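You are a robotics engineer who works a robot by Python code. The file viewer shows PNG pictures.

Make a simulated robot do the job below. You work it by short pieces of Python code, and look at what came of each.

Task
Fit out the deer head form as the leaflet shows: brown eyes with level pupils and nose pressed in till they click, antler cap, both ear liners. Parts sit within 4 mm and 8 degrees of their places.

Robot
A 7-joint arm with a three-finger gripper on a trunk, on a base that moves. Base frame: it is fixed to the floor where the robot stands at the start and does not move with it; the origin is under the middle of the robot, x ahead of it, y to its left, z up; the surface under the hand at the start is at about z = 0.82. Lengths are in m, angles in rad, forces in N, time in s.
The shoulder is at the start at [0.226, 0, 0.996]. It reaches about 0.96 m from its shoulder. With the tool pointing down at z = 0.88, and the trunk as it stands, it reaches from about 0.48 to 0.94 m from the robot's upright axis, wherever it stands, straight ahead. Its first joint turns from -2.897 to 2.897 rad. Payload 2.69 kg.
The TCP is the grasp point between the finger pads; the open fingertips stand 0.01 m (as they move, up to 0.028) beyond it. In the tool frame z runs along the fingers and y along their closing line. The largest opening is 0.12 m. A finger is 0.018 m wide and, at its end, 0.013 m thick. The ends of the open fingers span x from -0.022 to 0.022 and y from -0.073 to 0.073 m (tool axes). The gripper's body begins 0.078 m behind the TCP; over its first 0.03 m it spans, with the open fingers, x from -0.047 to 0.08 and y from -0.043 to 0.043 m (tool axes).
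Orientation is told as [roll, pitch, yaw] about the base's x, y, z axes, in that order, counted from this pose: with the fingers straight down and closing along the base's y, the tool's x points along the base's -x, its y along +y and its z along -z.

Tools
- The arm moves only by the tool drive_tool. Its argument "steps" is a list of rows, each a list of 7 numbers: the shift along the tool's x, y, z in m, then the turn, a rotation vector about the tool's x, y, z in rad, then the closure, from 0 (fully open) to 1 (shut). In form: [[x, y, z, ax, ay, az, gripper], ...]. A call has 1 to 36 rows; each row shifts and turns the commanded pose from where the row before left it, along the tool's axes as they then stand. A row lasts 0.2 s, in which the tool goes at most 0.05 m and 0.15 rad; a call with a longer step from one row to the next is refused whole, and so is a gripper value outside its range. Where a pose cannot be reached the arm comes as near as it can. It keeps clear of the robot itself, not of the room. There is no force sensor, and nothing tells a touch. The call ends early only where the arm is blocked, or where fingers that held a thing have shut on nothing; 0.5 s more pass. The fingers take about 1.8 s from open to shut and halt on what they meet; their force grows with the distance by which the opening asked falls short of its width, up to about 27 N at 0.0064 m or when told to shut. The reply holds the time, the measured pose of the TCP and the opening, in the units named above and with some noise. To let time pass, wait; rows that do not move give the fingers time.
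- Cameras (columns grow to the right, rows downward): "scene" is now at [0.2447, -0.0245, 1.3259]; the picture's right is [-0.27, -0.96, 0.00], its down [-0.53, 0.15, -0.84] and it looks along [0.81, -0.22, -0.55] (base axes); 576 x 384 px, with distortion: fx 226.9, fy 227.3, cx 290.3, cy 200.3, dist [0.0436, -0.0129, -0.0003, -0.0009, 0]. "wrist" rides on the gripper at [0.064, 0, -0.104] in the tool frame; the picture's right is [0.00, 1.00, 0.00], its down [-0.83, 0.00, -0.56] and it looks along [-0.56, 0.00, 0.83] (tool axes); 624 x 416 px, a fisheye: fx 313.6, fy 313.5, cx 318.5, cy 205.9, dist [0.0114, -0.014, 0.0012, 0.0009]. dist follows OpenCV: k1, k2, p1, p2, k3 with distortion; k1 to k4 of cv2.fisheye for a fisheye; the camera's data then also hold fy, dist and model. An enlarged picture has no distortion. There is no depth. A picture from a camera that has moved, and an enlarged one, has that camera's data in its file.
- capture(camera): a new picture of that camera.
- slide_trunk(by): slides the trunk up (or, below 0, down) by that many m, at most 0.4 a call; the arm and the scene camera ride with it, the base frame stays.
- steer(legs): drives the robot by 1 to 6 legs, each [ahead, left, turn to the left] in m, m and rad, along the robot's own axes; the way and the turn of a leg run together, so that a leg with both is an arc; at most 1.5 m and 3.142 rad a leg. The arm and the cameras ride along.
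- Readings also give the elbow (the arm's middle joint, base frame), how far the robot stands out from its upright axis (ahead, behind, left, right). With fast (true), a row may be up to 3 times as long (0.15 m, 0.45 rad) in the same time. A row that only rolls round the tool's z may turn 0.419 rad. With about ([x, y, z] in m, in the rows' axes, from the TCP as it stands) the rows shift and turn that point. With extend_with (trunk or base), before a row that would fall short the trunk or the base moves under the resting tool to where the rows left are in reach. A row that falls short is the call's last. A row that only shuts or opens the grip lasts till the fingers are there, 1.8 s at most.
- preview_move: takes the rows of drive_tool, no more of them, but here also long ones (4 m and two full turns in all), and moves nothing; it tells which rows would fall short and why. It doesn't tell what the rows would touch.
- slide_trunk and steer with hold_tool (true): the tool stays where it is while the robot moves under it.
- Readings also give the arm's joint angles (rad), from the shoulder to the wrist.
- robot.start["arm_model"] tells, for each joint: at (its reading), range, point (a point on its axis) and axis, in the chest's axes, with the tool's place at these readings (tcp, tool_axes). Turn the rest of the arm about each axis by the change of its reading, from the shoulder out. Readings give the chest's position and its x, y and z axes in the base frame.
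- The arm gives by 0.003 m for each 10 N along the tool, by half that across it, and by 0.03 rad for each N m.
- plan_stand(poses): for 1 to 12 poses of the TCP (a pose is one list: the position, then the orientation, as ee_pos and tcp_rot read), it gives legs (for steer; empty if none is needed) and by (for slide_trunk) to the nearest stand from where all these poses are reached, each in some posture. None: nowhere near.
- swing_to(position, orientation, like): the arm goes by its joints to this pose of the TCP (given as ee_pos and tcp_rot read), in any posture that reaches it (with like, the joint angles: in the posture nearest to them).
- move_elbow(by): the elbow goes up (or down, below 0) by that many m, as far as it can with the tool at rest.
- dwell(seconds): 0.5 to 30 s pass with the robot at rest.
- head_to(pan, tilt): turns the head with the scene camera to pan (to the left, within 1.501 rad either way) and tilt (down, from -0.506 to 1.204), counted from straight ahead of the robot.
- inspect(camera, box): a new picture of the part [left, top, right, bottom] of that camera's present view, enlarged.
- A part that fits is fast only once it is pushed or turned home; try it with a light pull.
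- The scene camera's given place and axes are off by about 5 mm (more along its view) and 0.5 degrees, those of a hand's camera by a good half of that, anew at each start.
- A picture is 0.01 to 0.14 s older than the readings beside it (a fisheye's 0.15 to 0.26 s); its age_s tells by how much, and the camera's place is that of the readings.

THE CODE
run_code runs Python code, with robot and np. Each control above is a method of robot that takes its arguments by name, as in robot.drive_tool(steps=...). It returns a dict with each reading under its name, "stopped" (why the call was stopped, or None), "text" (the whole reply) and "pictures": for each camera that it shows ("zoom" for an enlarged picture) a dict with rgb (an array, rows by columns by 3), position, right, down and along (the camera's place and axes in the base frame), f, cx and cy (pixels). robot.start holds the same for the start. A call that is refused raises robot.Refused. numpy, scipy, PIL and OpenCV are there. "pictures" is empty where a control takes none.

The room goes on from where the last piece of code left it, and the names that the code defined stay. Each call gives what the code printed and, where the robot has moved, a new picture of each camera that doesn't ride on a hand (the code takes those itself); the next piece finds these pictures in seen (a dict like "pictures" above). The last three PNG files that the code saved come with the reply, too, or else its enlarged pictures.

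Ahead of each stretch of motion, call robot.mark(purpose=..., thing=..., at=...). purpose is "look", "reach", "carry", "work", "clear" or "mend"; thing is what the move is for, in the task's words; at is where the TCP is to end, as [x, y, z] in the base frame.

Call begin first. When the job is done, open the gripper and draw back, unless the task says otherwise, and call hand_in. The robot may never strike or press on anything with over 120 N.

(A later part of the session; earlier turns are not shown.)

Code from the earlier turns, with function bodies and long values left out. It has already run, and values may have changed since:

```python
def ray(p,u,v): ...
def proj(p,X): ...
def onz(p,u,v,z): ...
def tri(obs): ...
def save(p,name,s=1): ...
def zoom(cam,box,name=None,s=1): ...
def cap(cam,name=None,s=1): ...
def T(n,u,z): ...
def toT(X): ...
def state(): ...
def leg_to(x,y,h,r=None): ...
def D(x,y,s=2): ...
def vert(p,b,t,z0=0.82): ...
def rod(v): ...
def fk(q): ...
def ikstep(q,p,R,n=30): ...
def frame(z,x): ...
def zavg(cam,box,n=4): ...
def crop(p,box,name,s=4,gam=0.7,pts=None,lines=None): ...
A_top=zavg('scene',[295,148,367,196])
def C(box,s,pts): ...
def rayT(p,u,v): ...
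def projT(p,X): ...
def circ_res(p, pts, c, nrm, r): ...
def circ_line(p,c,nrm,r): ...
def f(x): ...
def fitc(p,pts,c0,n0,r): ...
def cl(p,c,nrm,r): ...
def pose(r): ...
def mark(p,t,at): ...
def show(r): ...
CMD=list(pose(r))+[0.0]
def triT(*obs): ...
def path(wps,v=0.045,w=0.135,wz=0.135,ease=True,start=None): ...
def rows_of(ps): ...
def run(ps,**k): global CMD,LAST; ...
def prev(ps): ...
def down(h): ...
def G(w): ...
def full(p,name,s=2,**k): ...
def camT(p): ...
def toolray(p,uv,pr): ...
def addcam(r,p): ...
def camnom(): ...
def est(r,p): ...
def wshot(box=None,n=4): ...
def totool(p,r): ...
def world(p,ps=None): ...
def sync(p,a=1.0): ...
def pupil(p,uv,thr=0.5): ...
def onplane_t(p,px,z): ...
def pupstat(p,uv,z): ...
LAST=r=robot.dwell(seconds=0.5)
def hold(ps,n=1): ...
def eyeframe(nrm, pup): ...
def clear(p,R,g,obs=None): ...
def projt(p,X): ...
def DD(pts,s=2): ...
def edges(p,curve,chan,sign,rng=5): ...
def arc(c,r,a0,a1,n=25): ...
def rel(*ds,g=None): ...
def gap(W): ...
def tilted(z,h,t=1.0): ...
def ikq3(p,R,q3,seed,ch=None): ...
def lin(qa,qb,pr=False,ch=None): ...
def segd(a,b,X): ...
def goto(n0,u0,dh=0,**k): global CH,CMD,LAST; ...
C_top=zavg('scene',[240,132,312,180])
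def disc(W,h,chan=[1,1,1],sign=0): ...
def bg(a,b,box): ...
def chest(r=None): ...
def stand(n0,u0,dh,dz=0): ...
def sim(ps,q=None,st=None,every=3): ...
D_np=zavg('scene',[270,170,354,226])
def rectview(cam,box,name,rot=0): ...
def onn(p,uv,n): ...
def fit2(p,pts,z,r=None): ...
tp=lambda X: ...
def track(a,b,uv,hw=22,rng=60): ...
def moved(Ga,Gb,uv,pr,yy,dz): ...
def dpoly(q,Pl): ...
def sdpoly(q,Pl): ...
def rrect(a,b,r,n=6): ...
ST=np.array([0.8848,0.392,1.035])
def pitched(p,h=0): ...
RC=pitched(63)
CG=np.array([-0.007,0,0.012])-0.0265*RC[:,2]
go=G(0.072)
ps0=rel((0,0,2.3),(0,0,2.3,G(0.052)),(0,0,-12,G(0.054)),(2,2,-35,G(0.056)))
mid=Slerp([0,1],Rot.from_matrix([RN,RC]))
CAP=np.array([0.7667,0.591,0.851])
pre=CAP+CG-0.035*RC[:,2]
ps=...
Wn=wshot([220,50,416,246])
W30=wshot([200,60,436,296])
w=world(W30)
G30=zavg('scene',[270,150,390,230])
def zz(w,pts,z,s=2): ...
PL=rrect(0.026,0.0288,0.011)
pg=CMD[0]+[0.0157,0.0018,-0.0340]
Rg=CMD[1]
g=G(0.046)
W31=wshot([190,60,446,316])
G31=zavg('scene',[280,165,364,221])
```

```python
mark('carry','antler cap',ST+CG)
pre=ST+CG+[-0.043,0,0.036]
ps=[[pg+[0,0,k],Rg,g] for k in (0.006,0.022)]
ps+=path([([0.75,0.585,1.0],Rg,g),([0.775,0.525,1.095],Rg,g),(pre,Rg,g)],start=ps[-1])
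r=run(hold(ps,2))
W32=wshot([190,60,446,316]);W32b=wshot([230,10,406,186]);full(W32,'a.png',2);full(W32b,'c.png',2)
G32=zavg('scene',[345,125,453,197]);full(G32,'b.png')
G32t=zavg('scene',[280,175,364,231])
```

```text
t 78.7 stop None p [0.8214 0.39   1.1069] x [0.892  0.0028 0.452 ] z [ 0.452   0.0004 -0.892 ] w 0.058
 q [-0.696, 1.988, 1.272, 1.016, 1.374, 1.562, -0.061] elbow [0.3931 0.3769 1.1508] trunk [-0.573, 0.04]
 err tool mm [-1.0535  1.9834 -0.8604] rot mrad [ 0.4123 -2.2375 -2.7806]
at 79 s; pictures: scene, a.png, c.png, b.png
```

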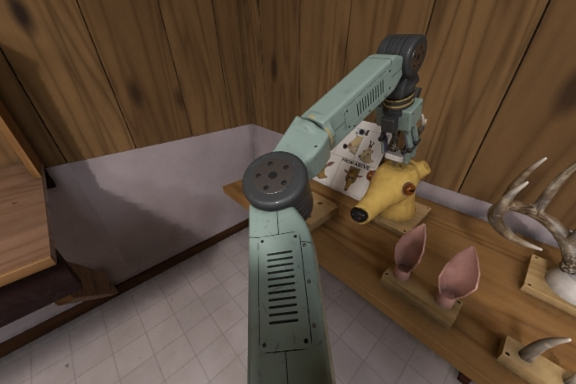

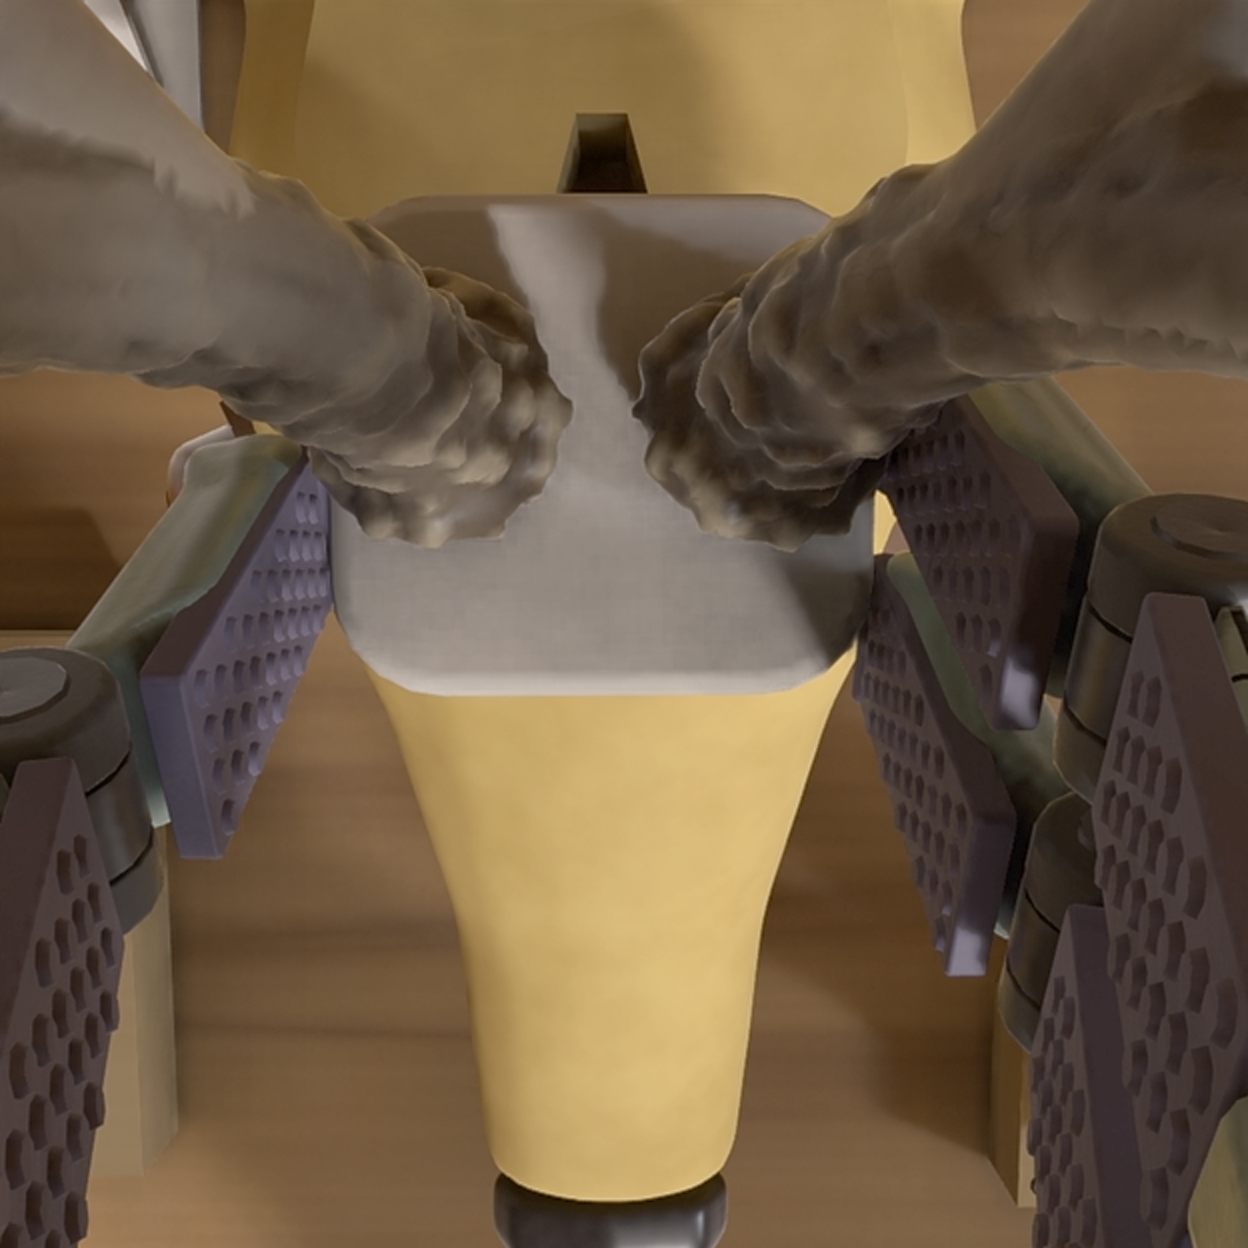

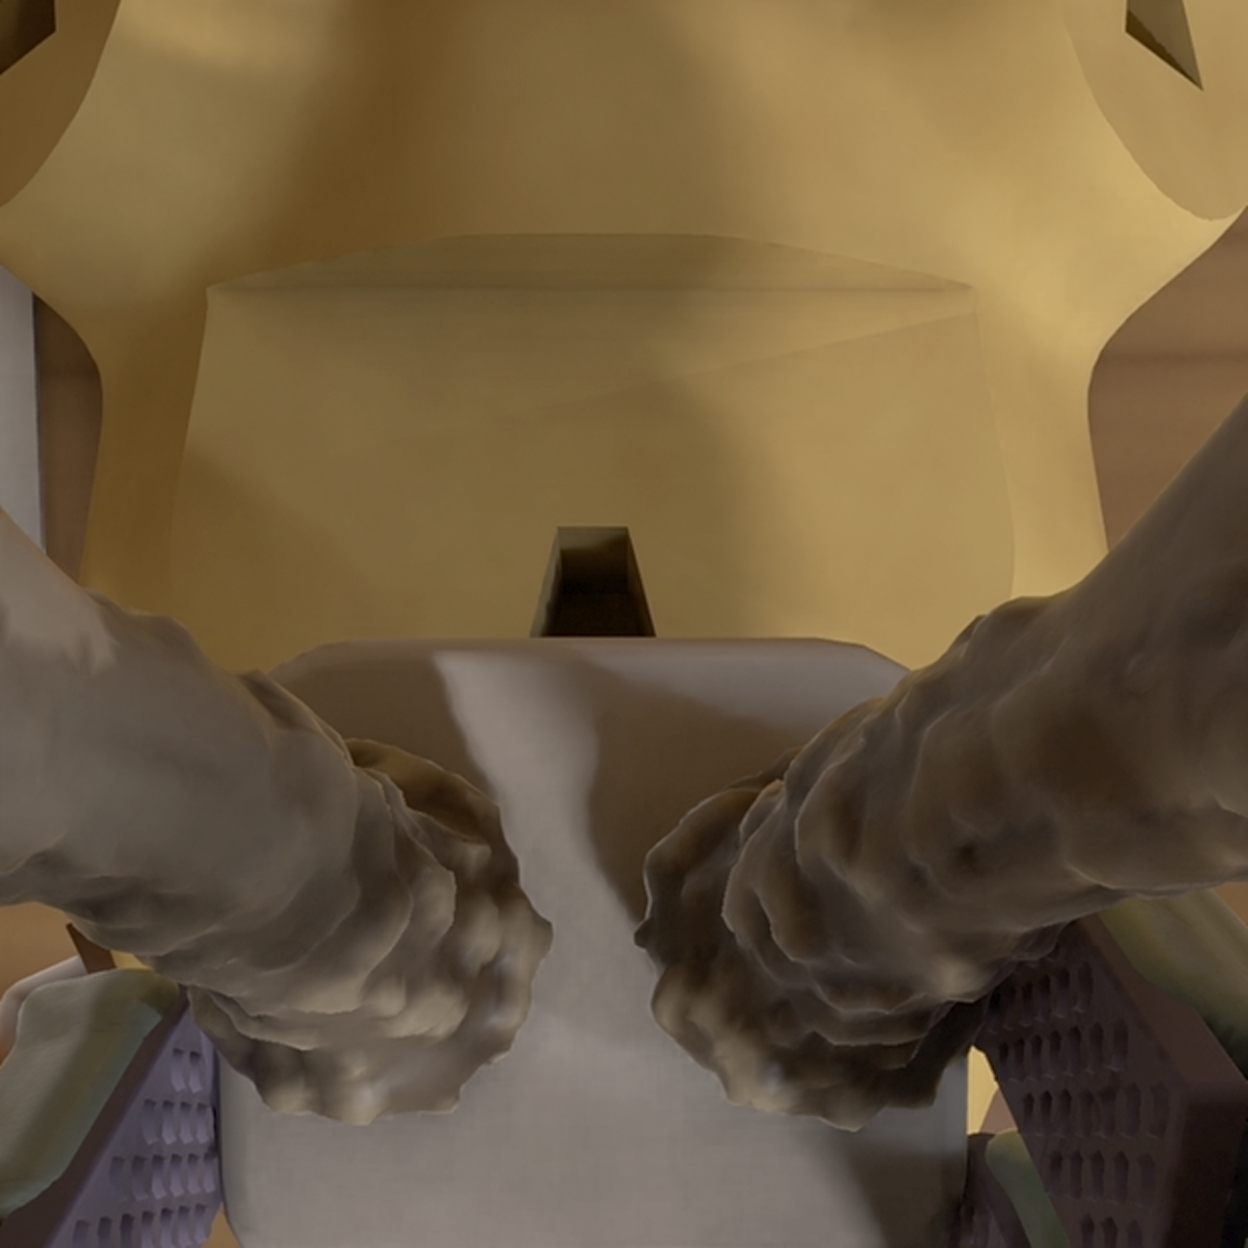

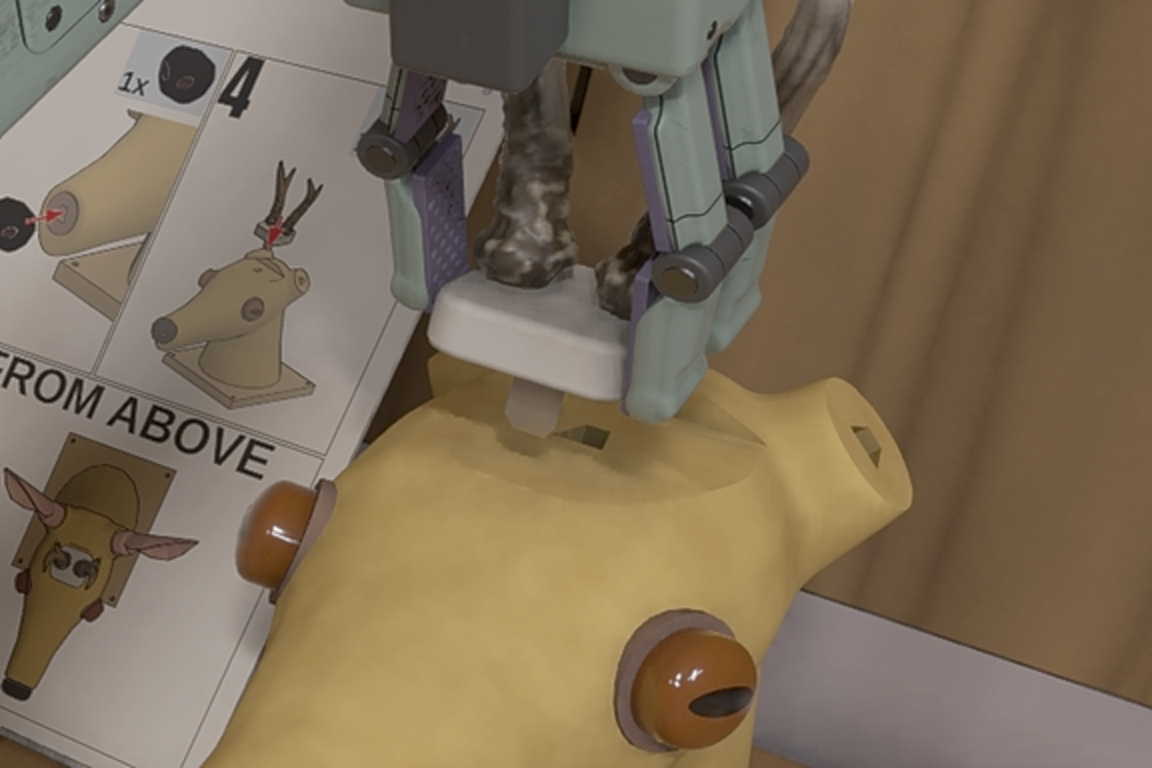

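```python
W32e=wshot([180,0,460,120]);W32l=wshot([190,0,280,70]);W32r=wshot([356,0,446,70])
w=world(W32b);P,R=W32b['pose'];print(P)
zb=P[2]-0.0365
print('plate',zz(world(W32),[(450,195),(760,196),(430,695),(770,695),(330,540),(873,540)],zb+0.014))
print('plate31',zz(world(W31),[(450,195),(760,196),(430,695),(770,695),(330,540),(875,540)],W31['pose'][0][2]-0.0225),zz(world(W31),[(600,96),(806,1124),(726,1196),(888,1196),(1121,420)],W31['pose'][0][2]-0.0365))
for z in (1.033,1.035): print(zz(w,[(558,527),(628,527),(531,636),(655,636),(208,287),(972,289)],z))
print(triT((w,(558,527)),(G32,(583,423))),triT((w,(628,527)),(G32,(610,431))))
full(W32e,'a.png');full(G32t,'b.png');crop(G32,(220,160,340,250),'c.png',8)
```

```text
[0.8219 0.3911 1.107 ]
plate [[0.8669 0.4069 1.0845]
 [0.8671 0.3751 1.0845]
 [0.8154 0.4095 1.0845]
 [0.8156 0.373  1.0845]
 [0.8318 0.4199 1.0845]
 [0.8322 0.3625 1.0845]]
plate31 [[0.793  0.6075 0.8636]
 [0.7932 0.5757 0.8636]
 [0.7415 0.6102 0.8636]
 [0.7416 0.5738 0.8636]
 [0.7579 0.6206 0.8636]
 [0.7582 0.5629 0.8636]] [[0.8075 0.5923 0.8496]
 [0.6874 0.5668 0.8496]
 [0.6781 0.5765 0.8496]
 [0.6781 0.5565 0.8496]
 [0.7723 0.5321 0.8496]]
[[0.8913 0.3957 1.033 ]
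 [0.8913 0.3887 1.033 ]
 [0.8807 0.3984 1.033 ]
 [0.8808 0.3859 1.033 ]
 [0.9137 0.4304 1.033 ]
 [0.9141 0.3547 1.033 ]]
[[0.8906 0.3956 1.035 ]
 [0.8907 0.3887 1.035 ]
 [0.8802 0.3983 1.035 ]
 [0.8803 0.3859 1.035 ]
 [0.9128 0.43   1.035 ]
 [0.9133 0.355  1.035 ]]
(array([0.8908, 0.396 , 1.0342]), array([0.0004, 0.0004])) (array([0.891 , 0.3886, 1.0341]), array([0., 0.]))
at 79 s; pictures: a.png, b.png, c.png
```

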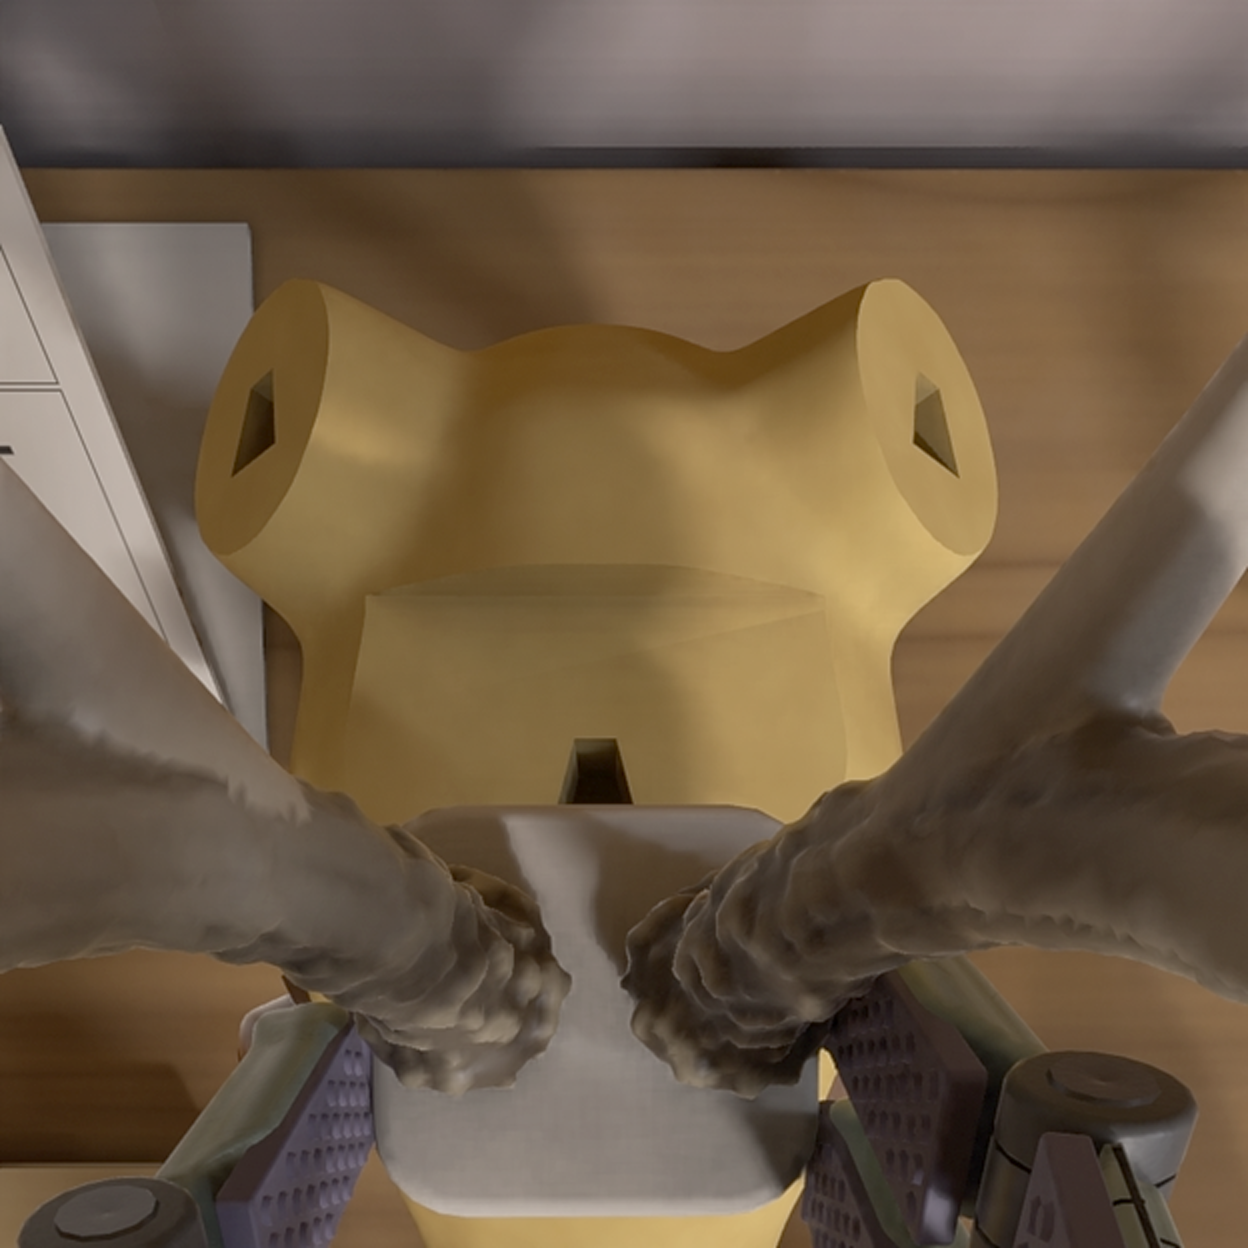

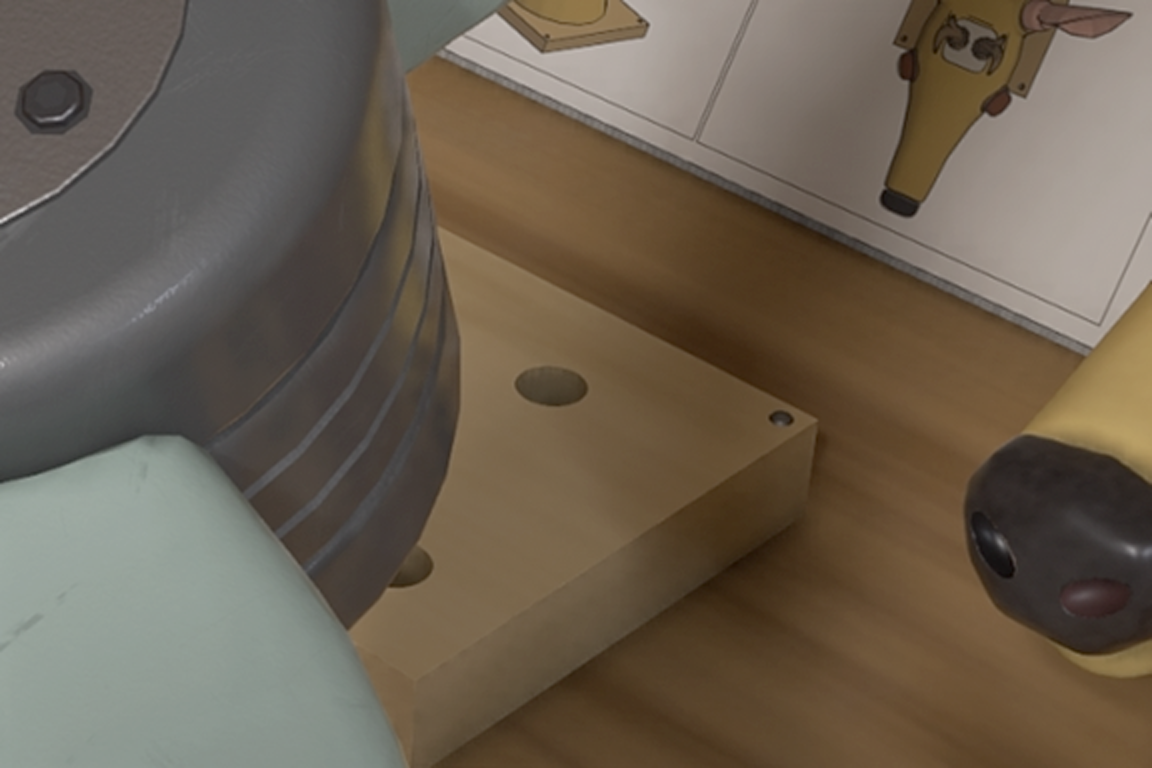

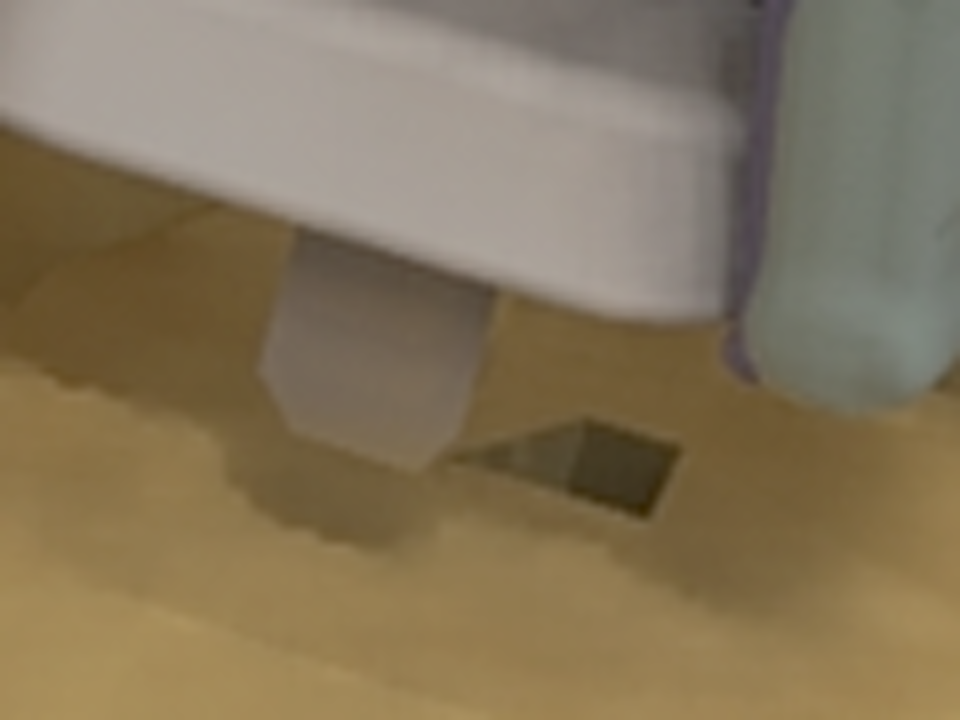

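```python
X=zz(G32t,[(551,386),(817,420)],0.851);print(X[0]-X[1])
def onn2(p,q,n):
    o,d=rayT(p,*q);return o+d*(n-o[0])/d[0]
print([onn2(G32,q,0.8413-0.0045) for q in C((220,160),8,[(290,430),(420,470)])],[onn2(G32,q,0.8413-0.006) for q in C((220,160),8,[(260,370)])])
print([onn2(G32,q,0.8846-0.0064) for q in C((220,160),8,[(447,458),(649,519)])])
tipz=onn2(G32,C((220,160),8,[(355,450)])[0],0.8368)[2];dz=-(tipz-1.0342-0.005);print(tipz,dz)
assert abs(X[0,0]-X[1,0]+0.04)<0.0015 and -0.016<dz<0
def relw(*ds):
    return [[CMD[0]+np.array(d[:3])/1000,CMD[1],CMD[2] if len(d)<4 else d[3]] for d in ds]
dz*=1000
r=run(relw((15,0.3,0),(36,0.8,dz/2),(43.3,1,dz),(43.3,1,dz),(43.3,1,dz)))
W33=wshot([190,10,446,266]);full(W33,'a.png')
G33=zavg('scene',[345,125,453,197]);crop(G33,(220,160,340,250),'c.png',8)
```

```text
[-0.0398  0.0596  0.    ]
[array([0.8368, 0.3948, 1.05  ]), array([0.8368, 0.3857, 1.0501])] [array([0.8353, 0.3972, 1.054 ])]
[array([0.8782, 0.3995, 1.0335]), array([0.8782, 0.3849, 1.0337])]
1.0500305514465724 -0.010830551446572415
t 79.8 stop None p [0.8652 0.3928 1.0967] x [0.8911 0.001  0.4538] z [ 0.4538  0.0005 -0.8911] w 0.058
 q [-0.532, 1.979, 1.333, 0.778, 1.414, 1.552, 0.038] elbow [0.4384 0.3415 1.1481] trunk [-0.573, 0.04]
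 err tool mm [-0.3942  0.2455 -1.2321] rot mrad [ 0.5073 -0.2389 -0.9959]
at 80 s; pictures: scene, a.png, c.png
```

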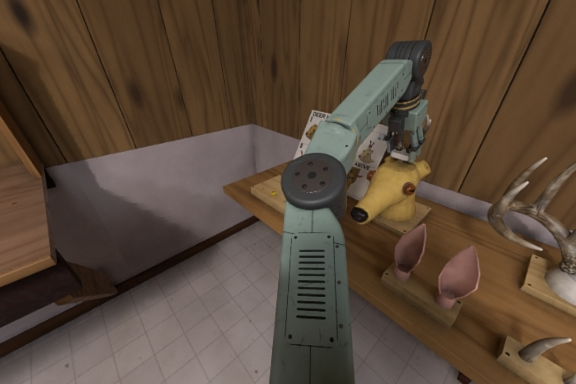

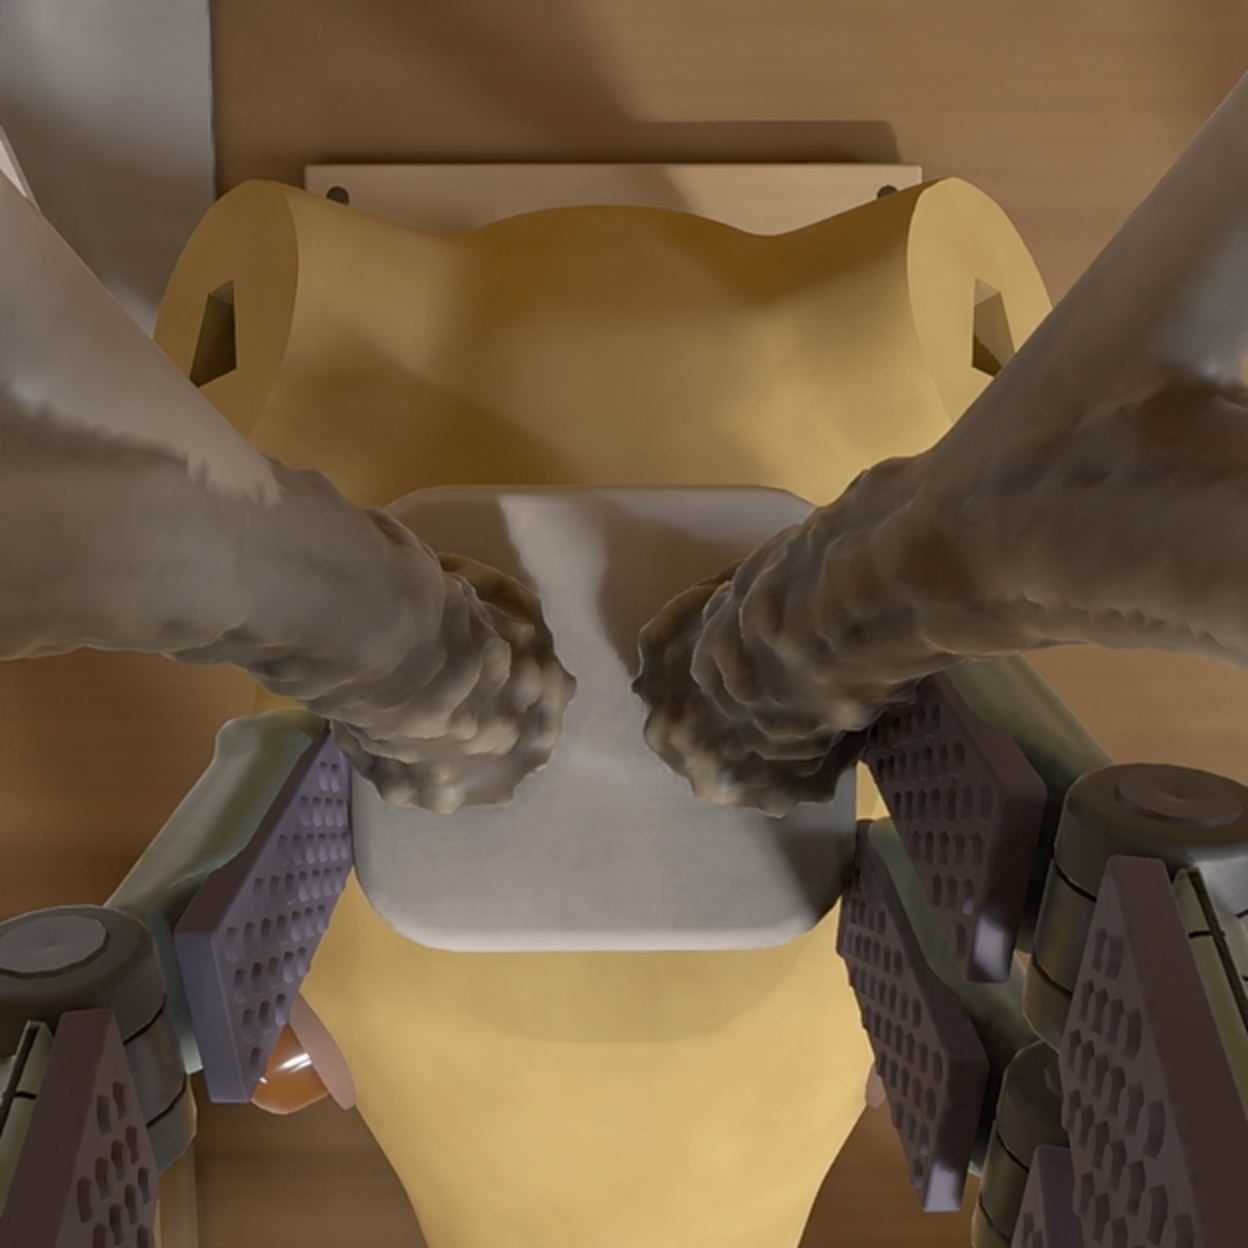

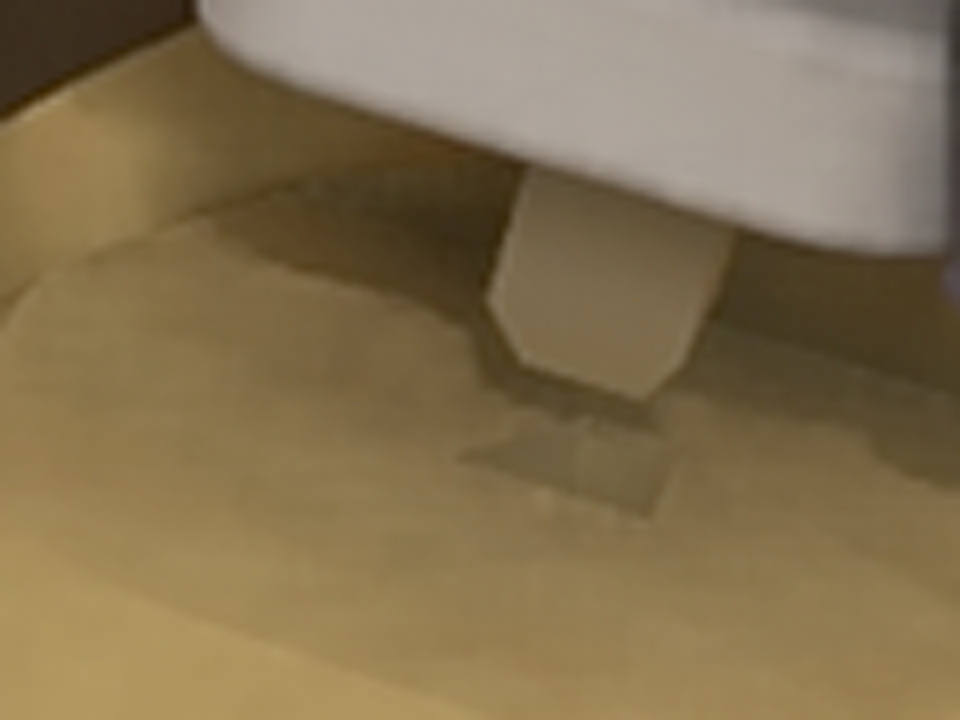

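```python
we=world(W32e);w3=world(W33)
# order: wide-inner(upper), wide-outer(lower), narrow-outer, narrow-inner
kLw=[(913,443),(959,477),(939,390),(918,372)];kRw=[(275,442),(232,476),(252,388),(273,370)]
kLc=[(626,165),(669,210),(677,187),(655,164)];kLa=[tuple(x) for x in C((380,45),8,[(305,356),(484,572),(466,450),(375,340)])*2+0.5]
KL=np.array([triT((we,a),(C_top,b),(A_top,c))[0] for a,b,c in zip(kLw,kLc,kLa)]);print(KL,[triT((we,a),(C_top,b),(A_top,c))[1] for a,b,c in zip(kLw,kLc,kLa)])
for i,uv in [(0,(973,366)),(2,(1000,293)),(3,(975,277))]: print(1000*(zz(w3,[uv],KL[i,2])-zz(we,[kLw[i]],KL[i,2])))
for i,uv in [(0,(237,368)),(2,(209,294)),(3,(233,279))]: print(1000*(zz(w3,[uv],KL[i,2])-zz(we,[kRw[i]],KL[i,2])))
P=W33['pose'][0];X=zz(w3,[(460,486),(750,487),(450,951),(760,950),(351,810),(857,810)],P[2]-0.0225);print(P,X[:4,0].mean(),X[4:,1].mean())
print([onn2(G33,q,0.8846-0.0045) for q in C((220,160),8,[(520,358),(648,399)])],[onn2(G33,q,0.8846-0.0064) for q in C((220,160),8,[(450,458),(649,519)])])
```

```text
[[0.9374 0.3399 1.0366]
 [0.9378 0.3293 1.0268]
 [0.9508 0.3335 1.0277]
 [0.9501 0.3388 1.033 ]] [array([0.0018, 0.0017, 0.0003]), array([0.002 , 0.0021, 0.0004]), array([0.0019, 0.002 , 0.0002]), array([0.0016, 0.0017, 0.0003])]
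[[0.4814 1.4956 0.    ]]
[[0.4351 1.8637 0.    ]]
[[0.8901 1.9923 0.    ]]
[[0.4223 0.6367 0.    ]]
[[0.3862 0.8293 0.    ]]
[[0.6911 0.8474 0.    ]]
[0.8651 0.3931 1.0967] 0.8845643540717721 0.3930536893014731
[array([0.8801, 0.397 , 1.0414]), array([0.8801, 0.3877, 1.0413])] [array([0.8782, 0.3991, 1.0336]), array([0.8782, 0.3847, 1.0337])]
at 80 s; pictures: none, as the robot has not moved
```

```python
mark('work','antler cap',ST+CG)
pfree=pose(LAST)[0]
r=run(relw((0.5,0,-4),(0.5,0,-9),(0.5,0,-15),(0.5,0,-22),(0.5,0,-27),(0.5,0,-29),(0.5,0,-29)))
print('adv',pose(r)[0]-pfree)
W34=wshot([190,10,446,266]);full(W34,'a.png')
G34=zavg('scene',[345,125,453,197]);full(G34,'b.png');print(bg(G33,G34,(20,220,420,384)))
```

```text
t 81.4 stop None p [0.8646 0.3919 1.0676] x [0.892 0.001 0.452] z [ 0.452  -0.0025 -0.892 ] w 0.058
 q [-0.583, 1.936, 1.337, 0.883, 1.419, 1.504, -0.005] elbow [0.4307 0.3602 1.1314] trunk [-0.573, 0.04]
 err tool mm [-1.4155  1.1032 -1.6403] rot mrad [-2.4937 -2.2374 -0.9998]
adv [-0.0006 -0.0009 -0.0291]
[-0.24  0.13]
at 81 s; pictures: scene, a.png, b.png
```

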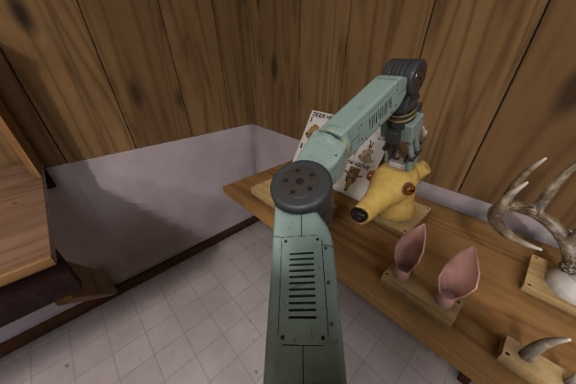

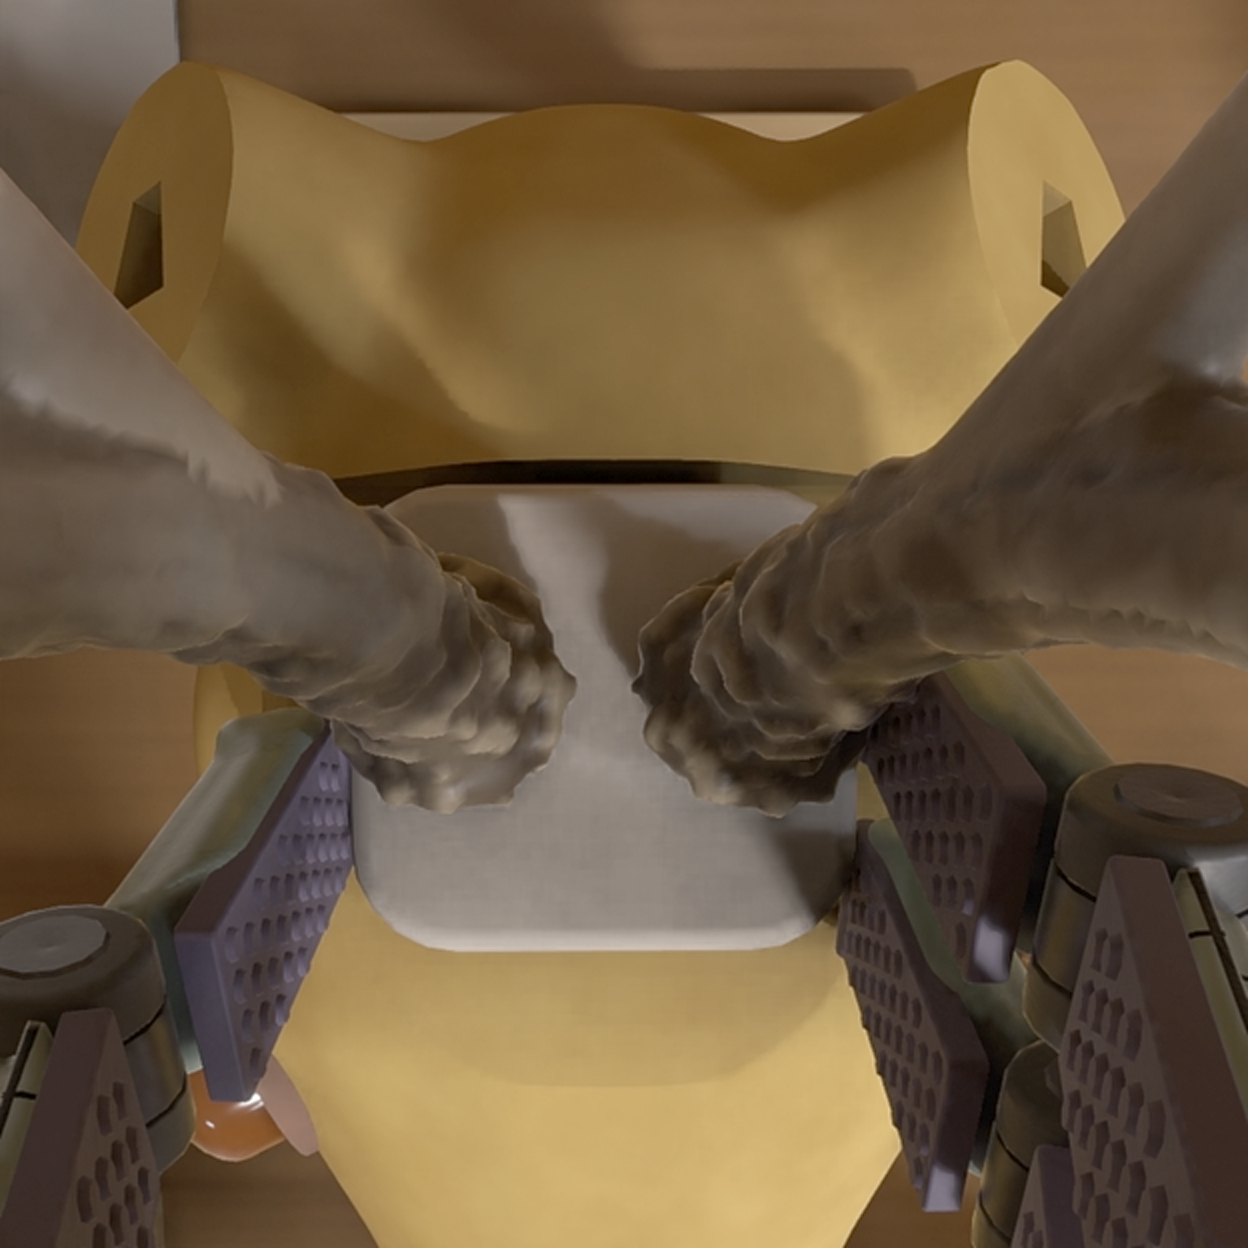

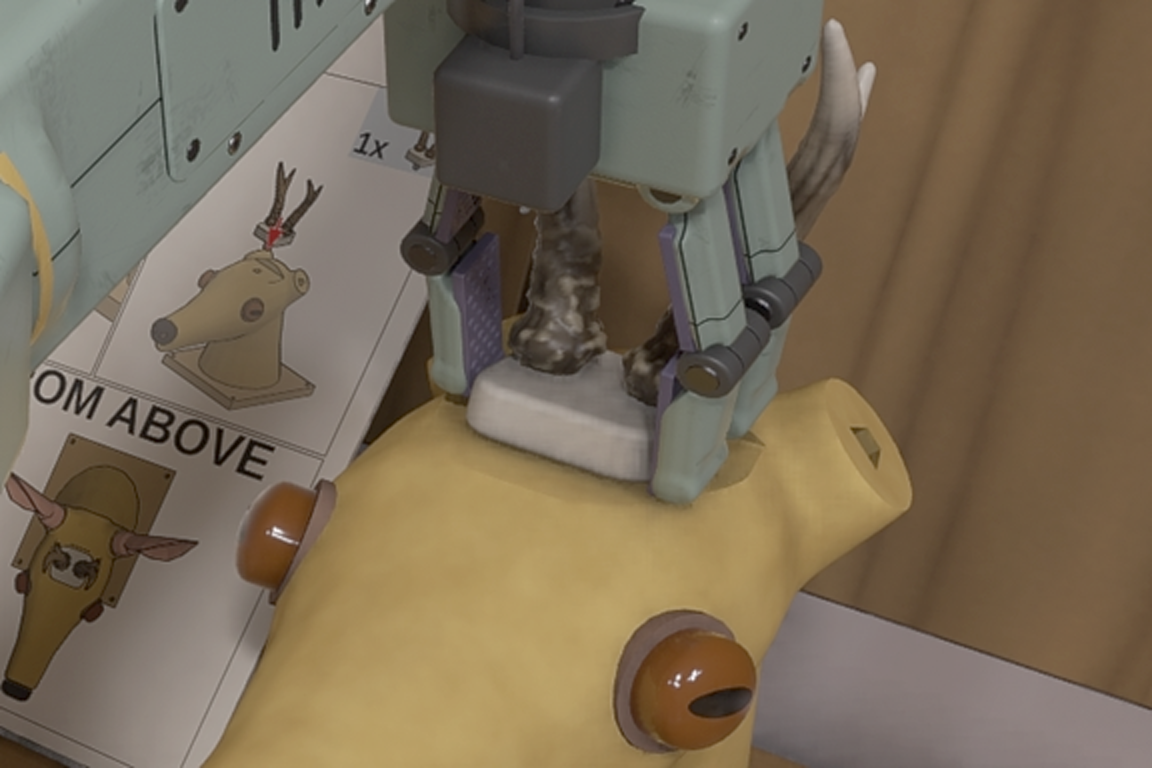

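```python
r=run(relw((0,0,-4),(0,0,-7.5),(0,0,-7.5)))
adv=pose(r)[0]-pfree;print('adv',adv)
G35=zavg('scene',[345,125,453,197]);print(bg(G33,G35,(20,220,420,384)),track(G34,G35,(560,420)))
back=36.5+adv[2]*1000+2.0
r=run(relw((0,0,back/2),(0,0,back),(0,0,back),(0,0,back)))
print('adv',pose(r)[0]-pfree)
G36=zavg('scene',[345,125,453,197]);full(G36,'b.png');print(bg(G33,G36,(20,220,420,384)),track(G34,G36,(560,420)))
```

```text
t 82.0 stop None p [0.8644 0.392  1.0674] x [0.8893 0.0037 0.4573] z [ 0.4574 -0.0041 -0.8893] w 0.058
 q [-0.586, 1.93, 1.335, 0.892, 1.419, 1.497, -0.01] elbow [0.428  0.3627 1.1322] trunk [-0.573, 0.04]
 err tool mm [ 1.718   1.0091 -8.2367] rot mrad [-4.1237  3.7721 -3.6541]
adv [-0.0008 -0.0008 -0.0293]
[0.24 1.83] (array([568.5, 427.5]), 0.9823864698410034)
t 82.9 stop None p [0.8648 0.3919 1.0678] x [0.8934 0.0019 0.4493] z [ 0.4493 -0.003  -0.8934] w 0.058
 q [-0.578, 1.937, 1.34, 0.876, 1.419, 1.51, -0.003] elbow [0.4318 0.3592 1.1321] trunk [-0.573, 0.04]
 err tool mm [-1.9015  1.0568 -0.2044] rot mrad [-3.0435 -5.2351 -1.8999]
adv [-0.0004 -0.0008 -0.0289]
[-0.15 -0.12] (array([561. , 419.5]), 0.997175395488739)
at 83 s; pictures: scene, b.png
```

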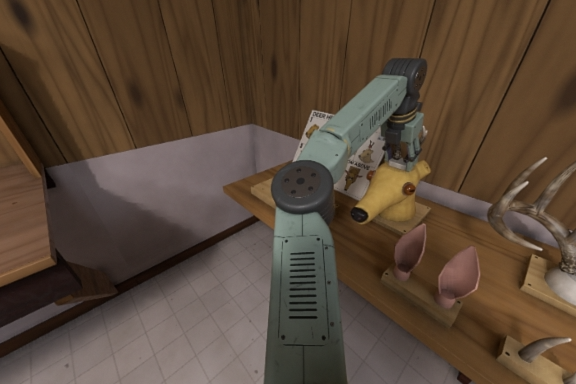

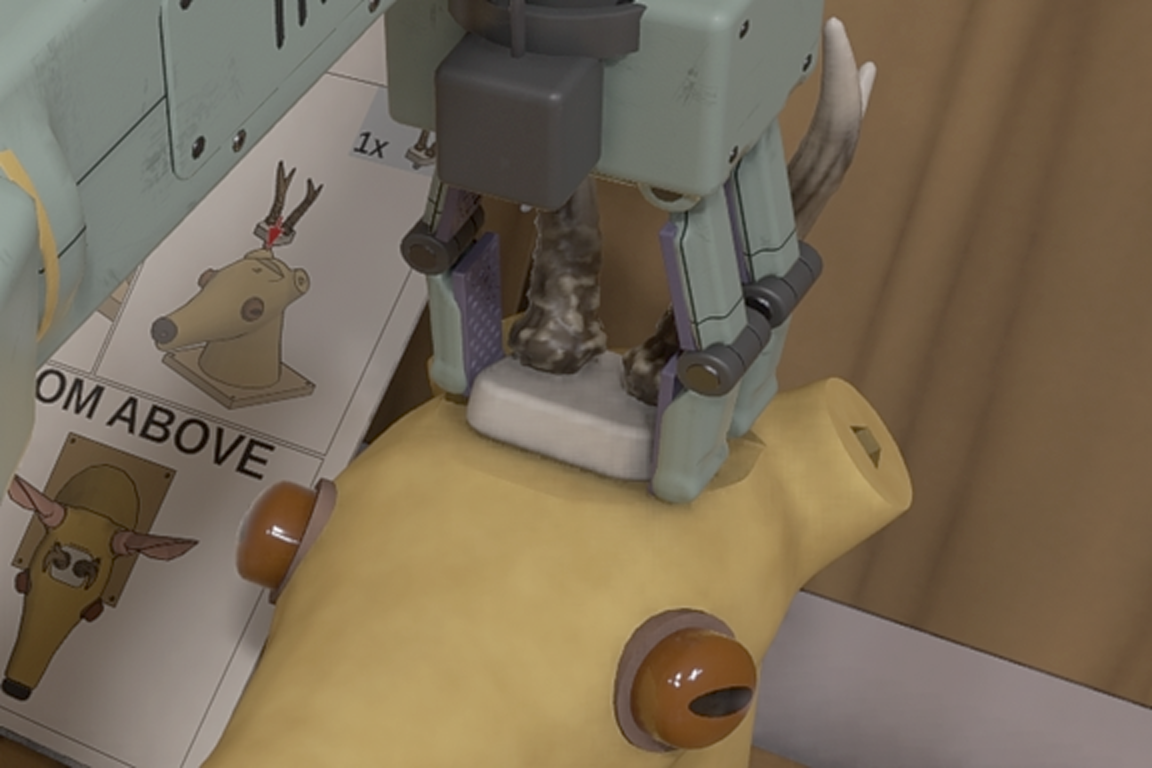

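```python
r=run(relw((0,0,1.5),(0,0,1.5)))
print('adv',pose(r)[0]-pfree)
G37=zavg('scene',[345,125,453,197]);print(bg(G33,G37,(20,220,420,384)),track(G34,G37,(560,420)),track(G34,G37,(690,680)))
crop(G37,(200,150,400,280),'a.png',5)
```

```text
t 83.6 stop None p [0.8655 0.3931 1.068 ] x [0.8943 0.0028 0.4475] z [ 0.4475  0.0024 -0.8943] w 0.058
 q [-0.574, 1.939, 1.342, 0.874, 1.419, 1.511, -0.003] elbow [0.431  0.358  1.1341] trunk [-0.573, 0.04]
 err tool mm [-1.8634 -0.1443  1.274 ] rot mrad [ 2.4053 -7.2403 -2.7794]
adv [ 0.0003  0.0004 -0.0287]
[-0.07  0.01] (array([564.5, 420. ]), 0.9961428642272949) (array([690.5, 679.5]), 0.990193784236908)
at 84 s; pictures: scene, a.png
```

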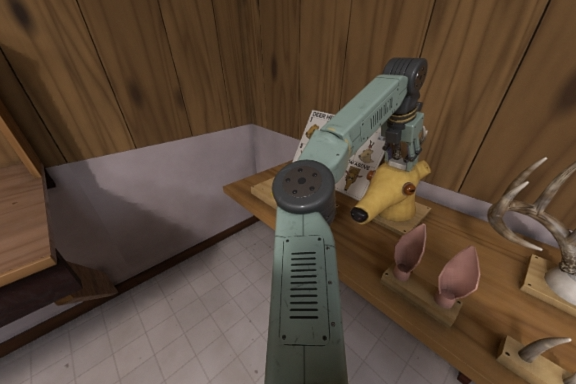

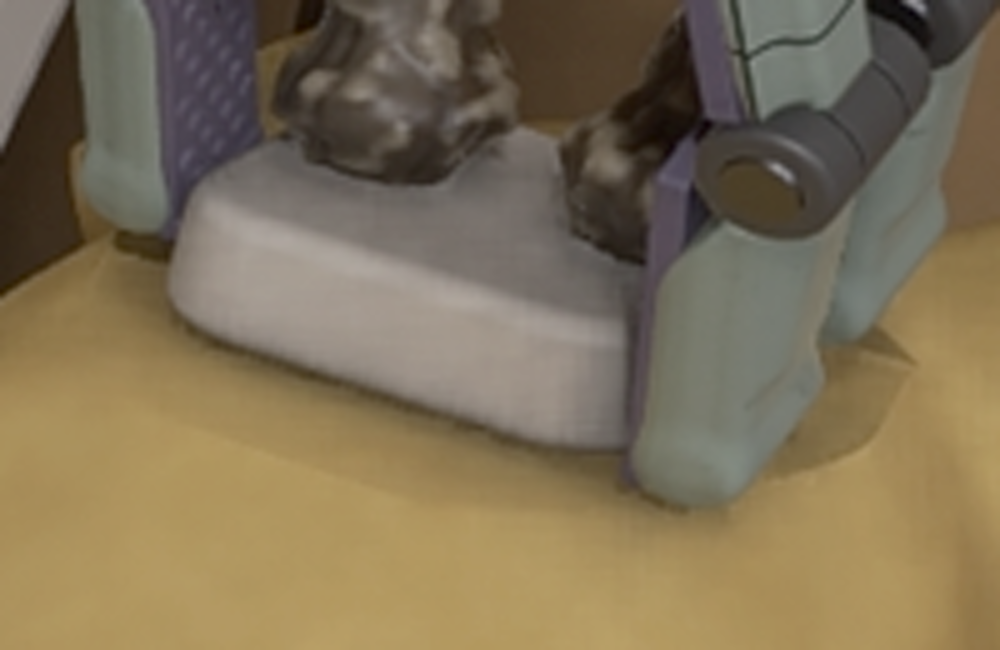

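```python
c0=np.array([0.8846,0.392,1.0336])
crop(G34,(200,150,400,280),'a.png',5,lines=[projT(G34,c0+PL)])
crop(G35,(200,150,400,280),'b.png',5,lines=[projT(G34,c0+PL)+(track(G34,G35,(690,680))[0]-[690,680])/2])
print(track(G34,G35,(690,680)),track(G34,G35,(865,445)))
for W,a,b in [(W33,(973,366),(237,368)),(W34,(1040,284),(163,287))]:
    X=zz(world(W),[a,b],1.0366);print(W['pose'][0],X[0]-X[1])
X=zz(we,[kLw[0],kRw[0]],1.0366);print(X[0]-X[1])
```

```text
(array([690.5, 683. ]), 0.98887038230896) (array([865.5, 448.5]), 0.9972838163375854)
[0.8651 0.3931 1.0967] [ 0.0008 -0.1017  0.    ]
[0.8649 0.3932 1.0681] [ 0.0011 -0.1012  0.    ]
[ 0.0007 -0.1025  0.    ]
at 84 s; pictures: a.png, b.png
```

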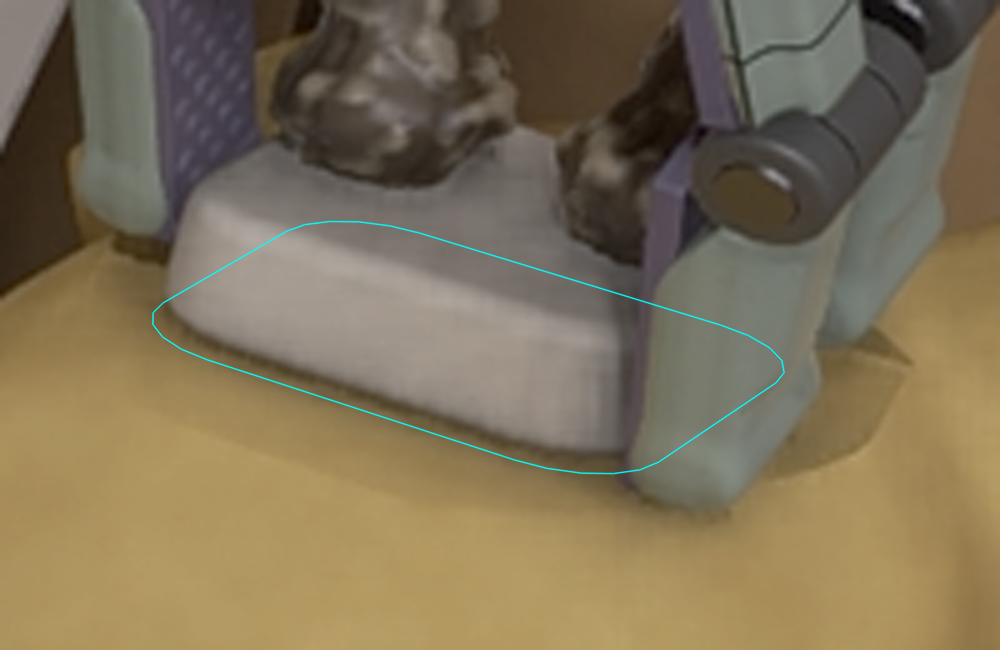

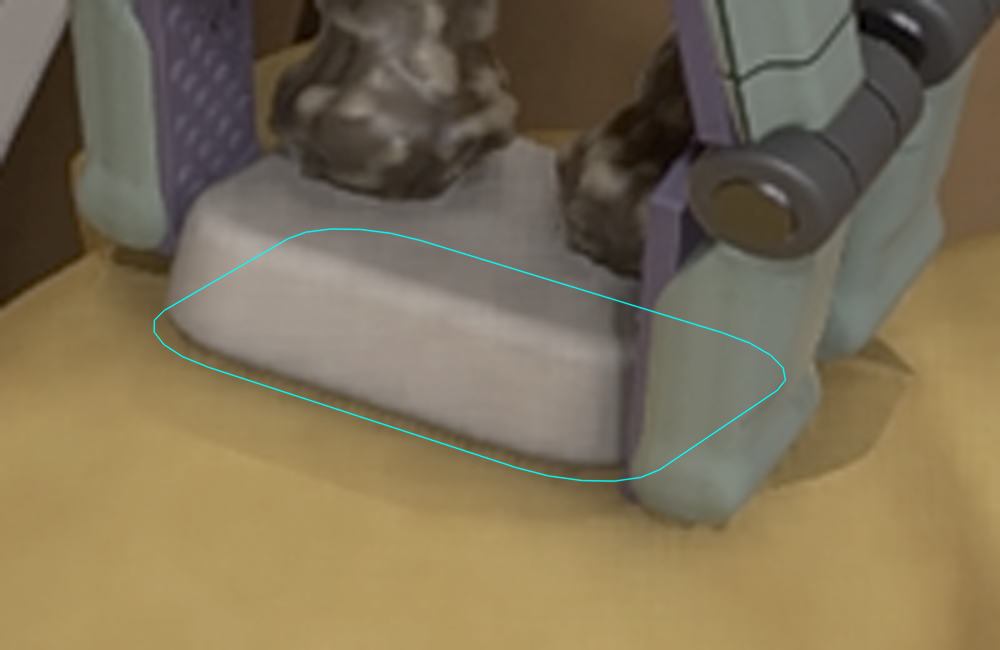

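```python
c1=zz(G32t,[(551,386)],0.851)[0]
s1=zz(G32t,[(781,419)],0.851)[0]
for Gx,uv,nm,box in [(D_np,(915,488),'a.png',(260,150,430,275)),(G31,(781,556),'b.png',(200,200,370,325))]:
    off=np.array(D(*uv))-projT(Gx,s1)[0];print(off)
    crop(Gx,box,nm,5,lines=[projT(Gx,c1+PL)+off])
```

```text
[ 0.397 -0.343]
[ 0.4691 -0.459 ]
at 84 s; pictures: a.png, b.png
```

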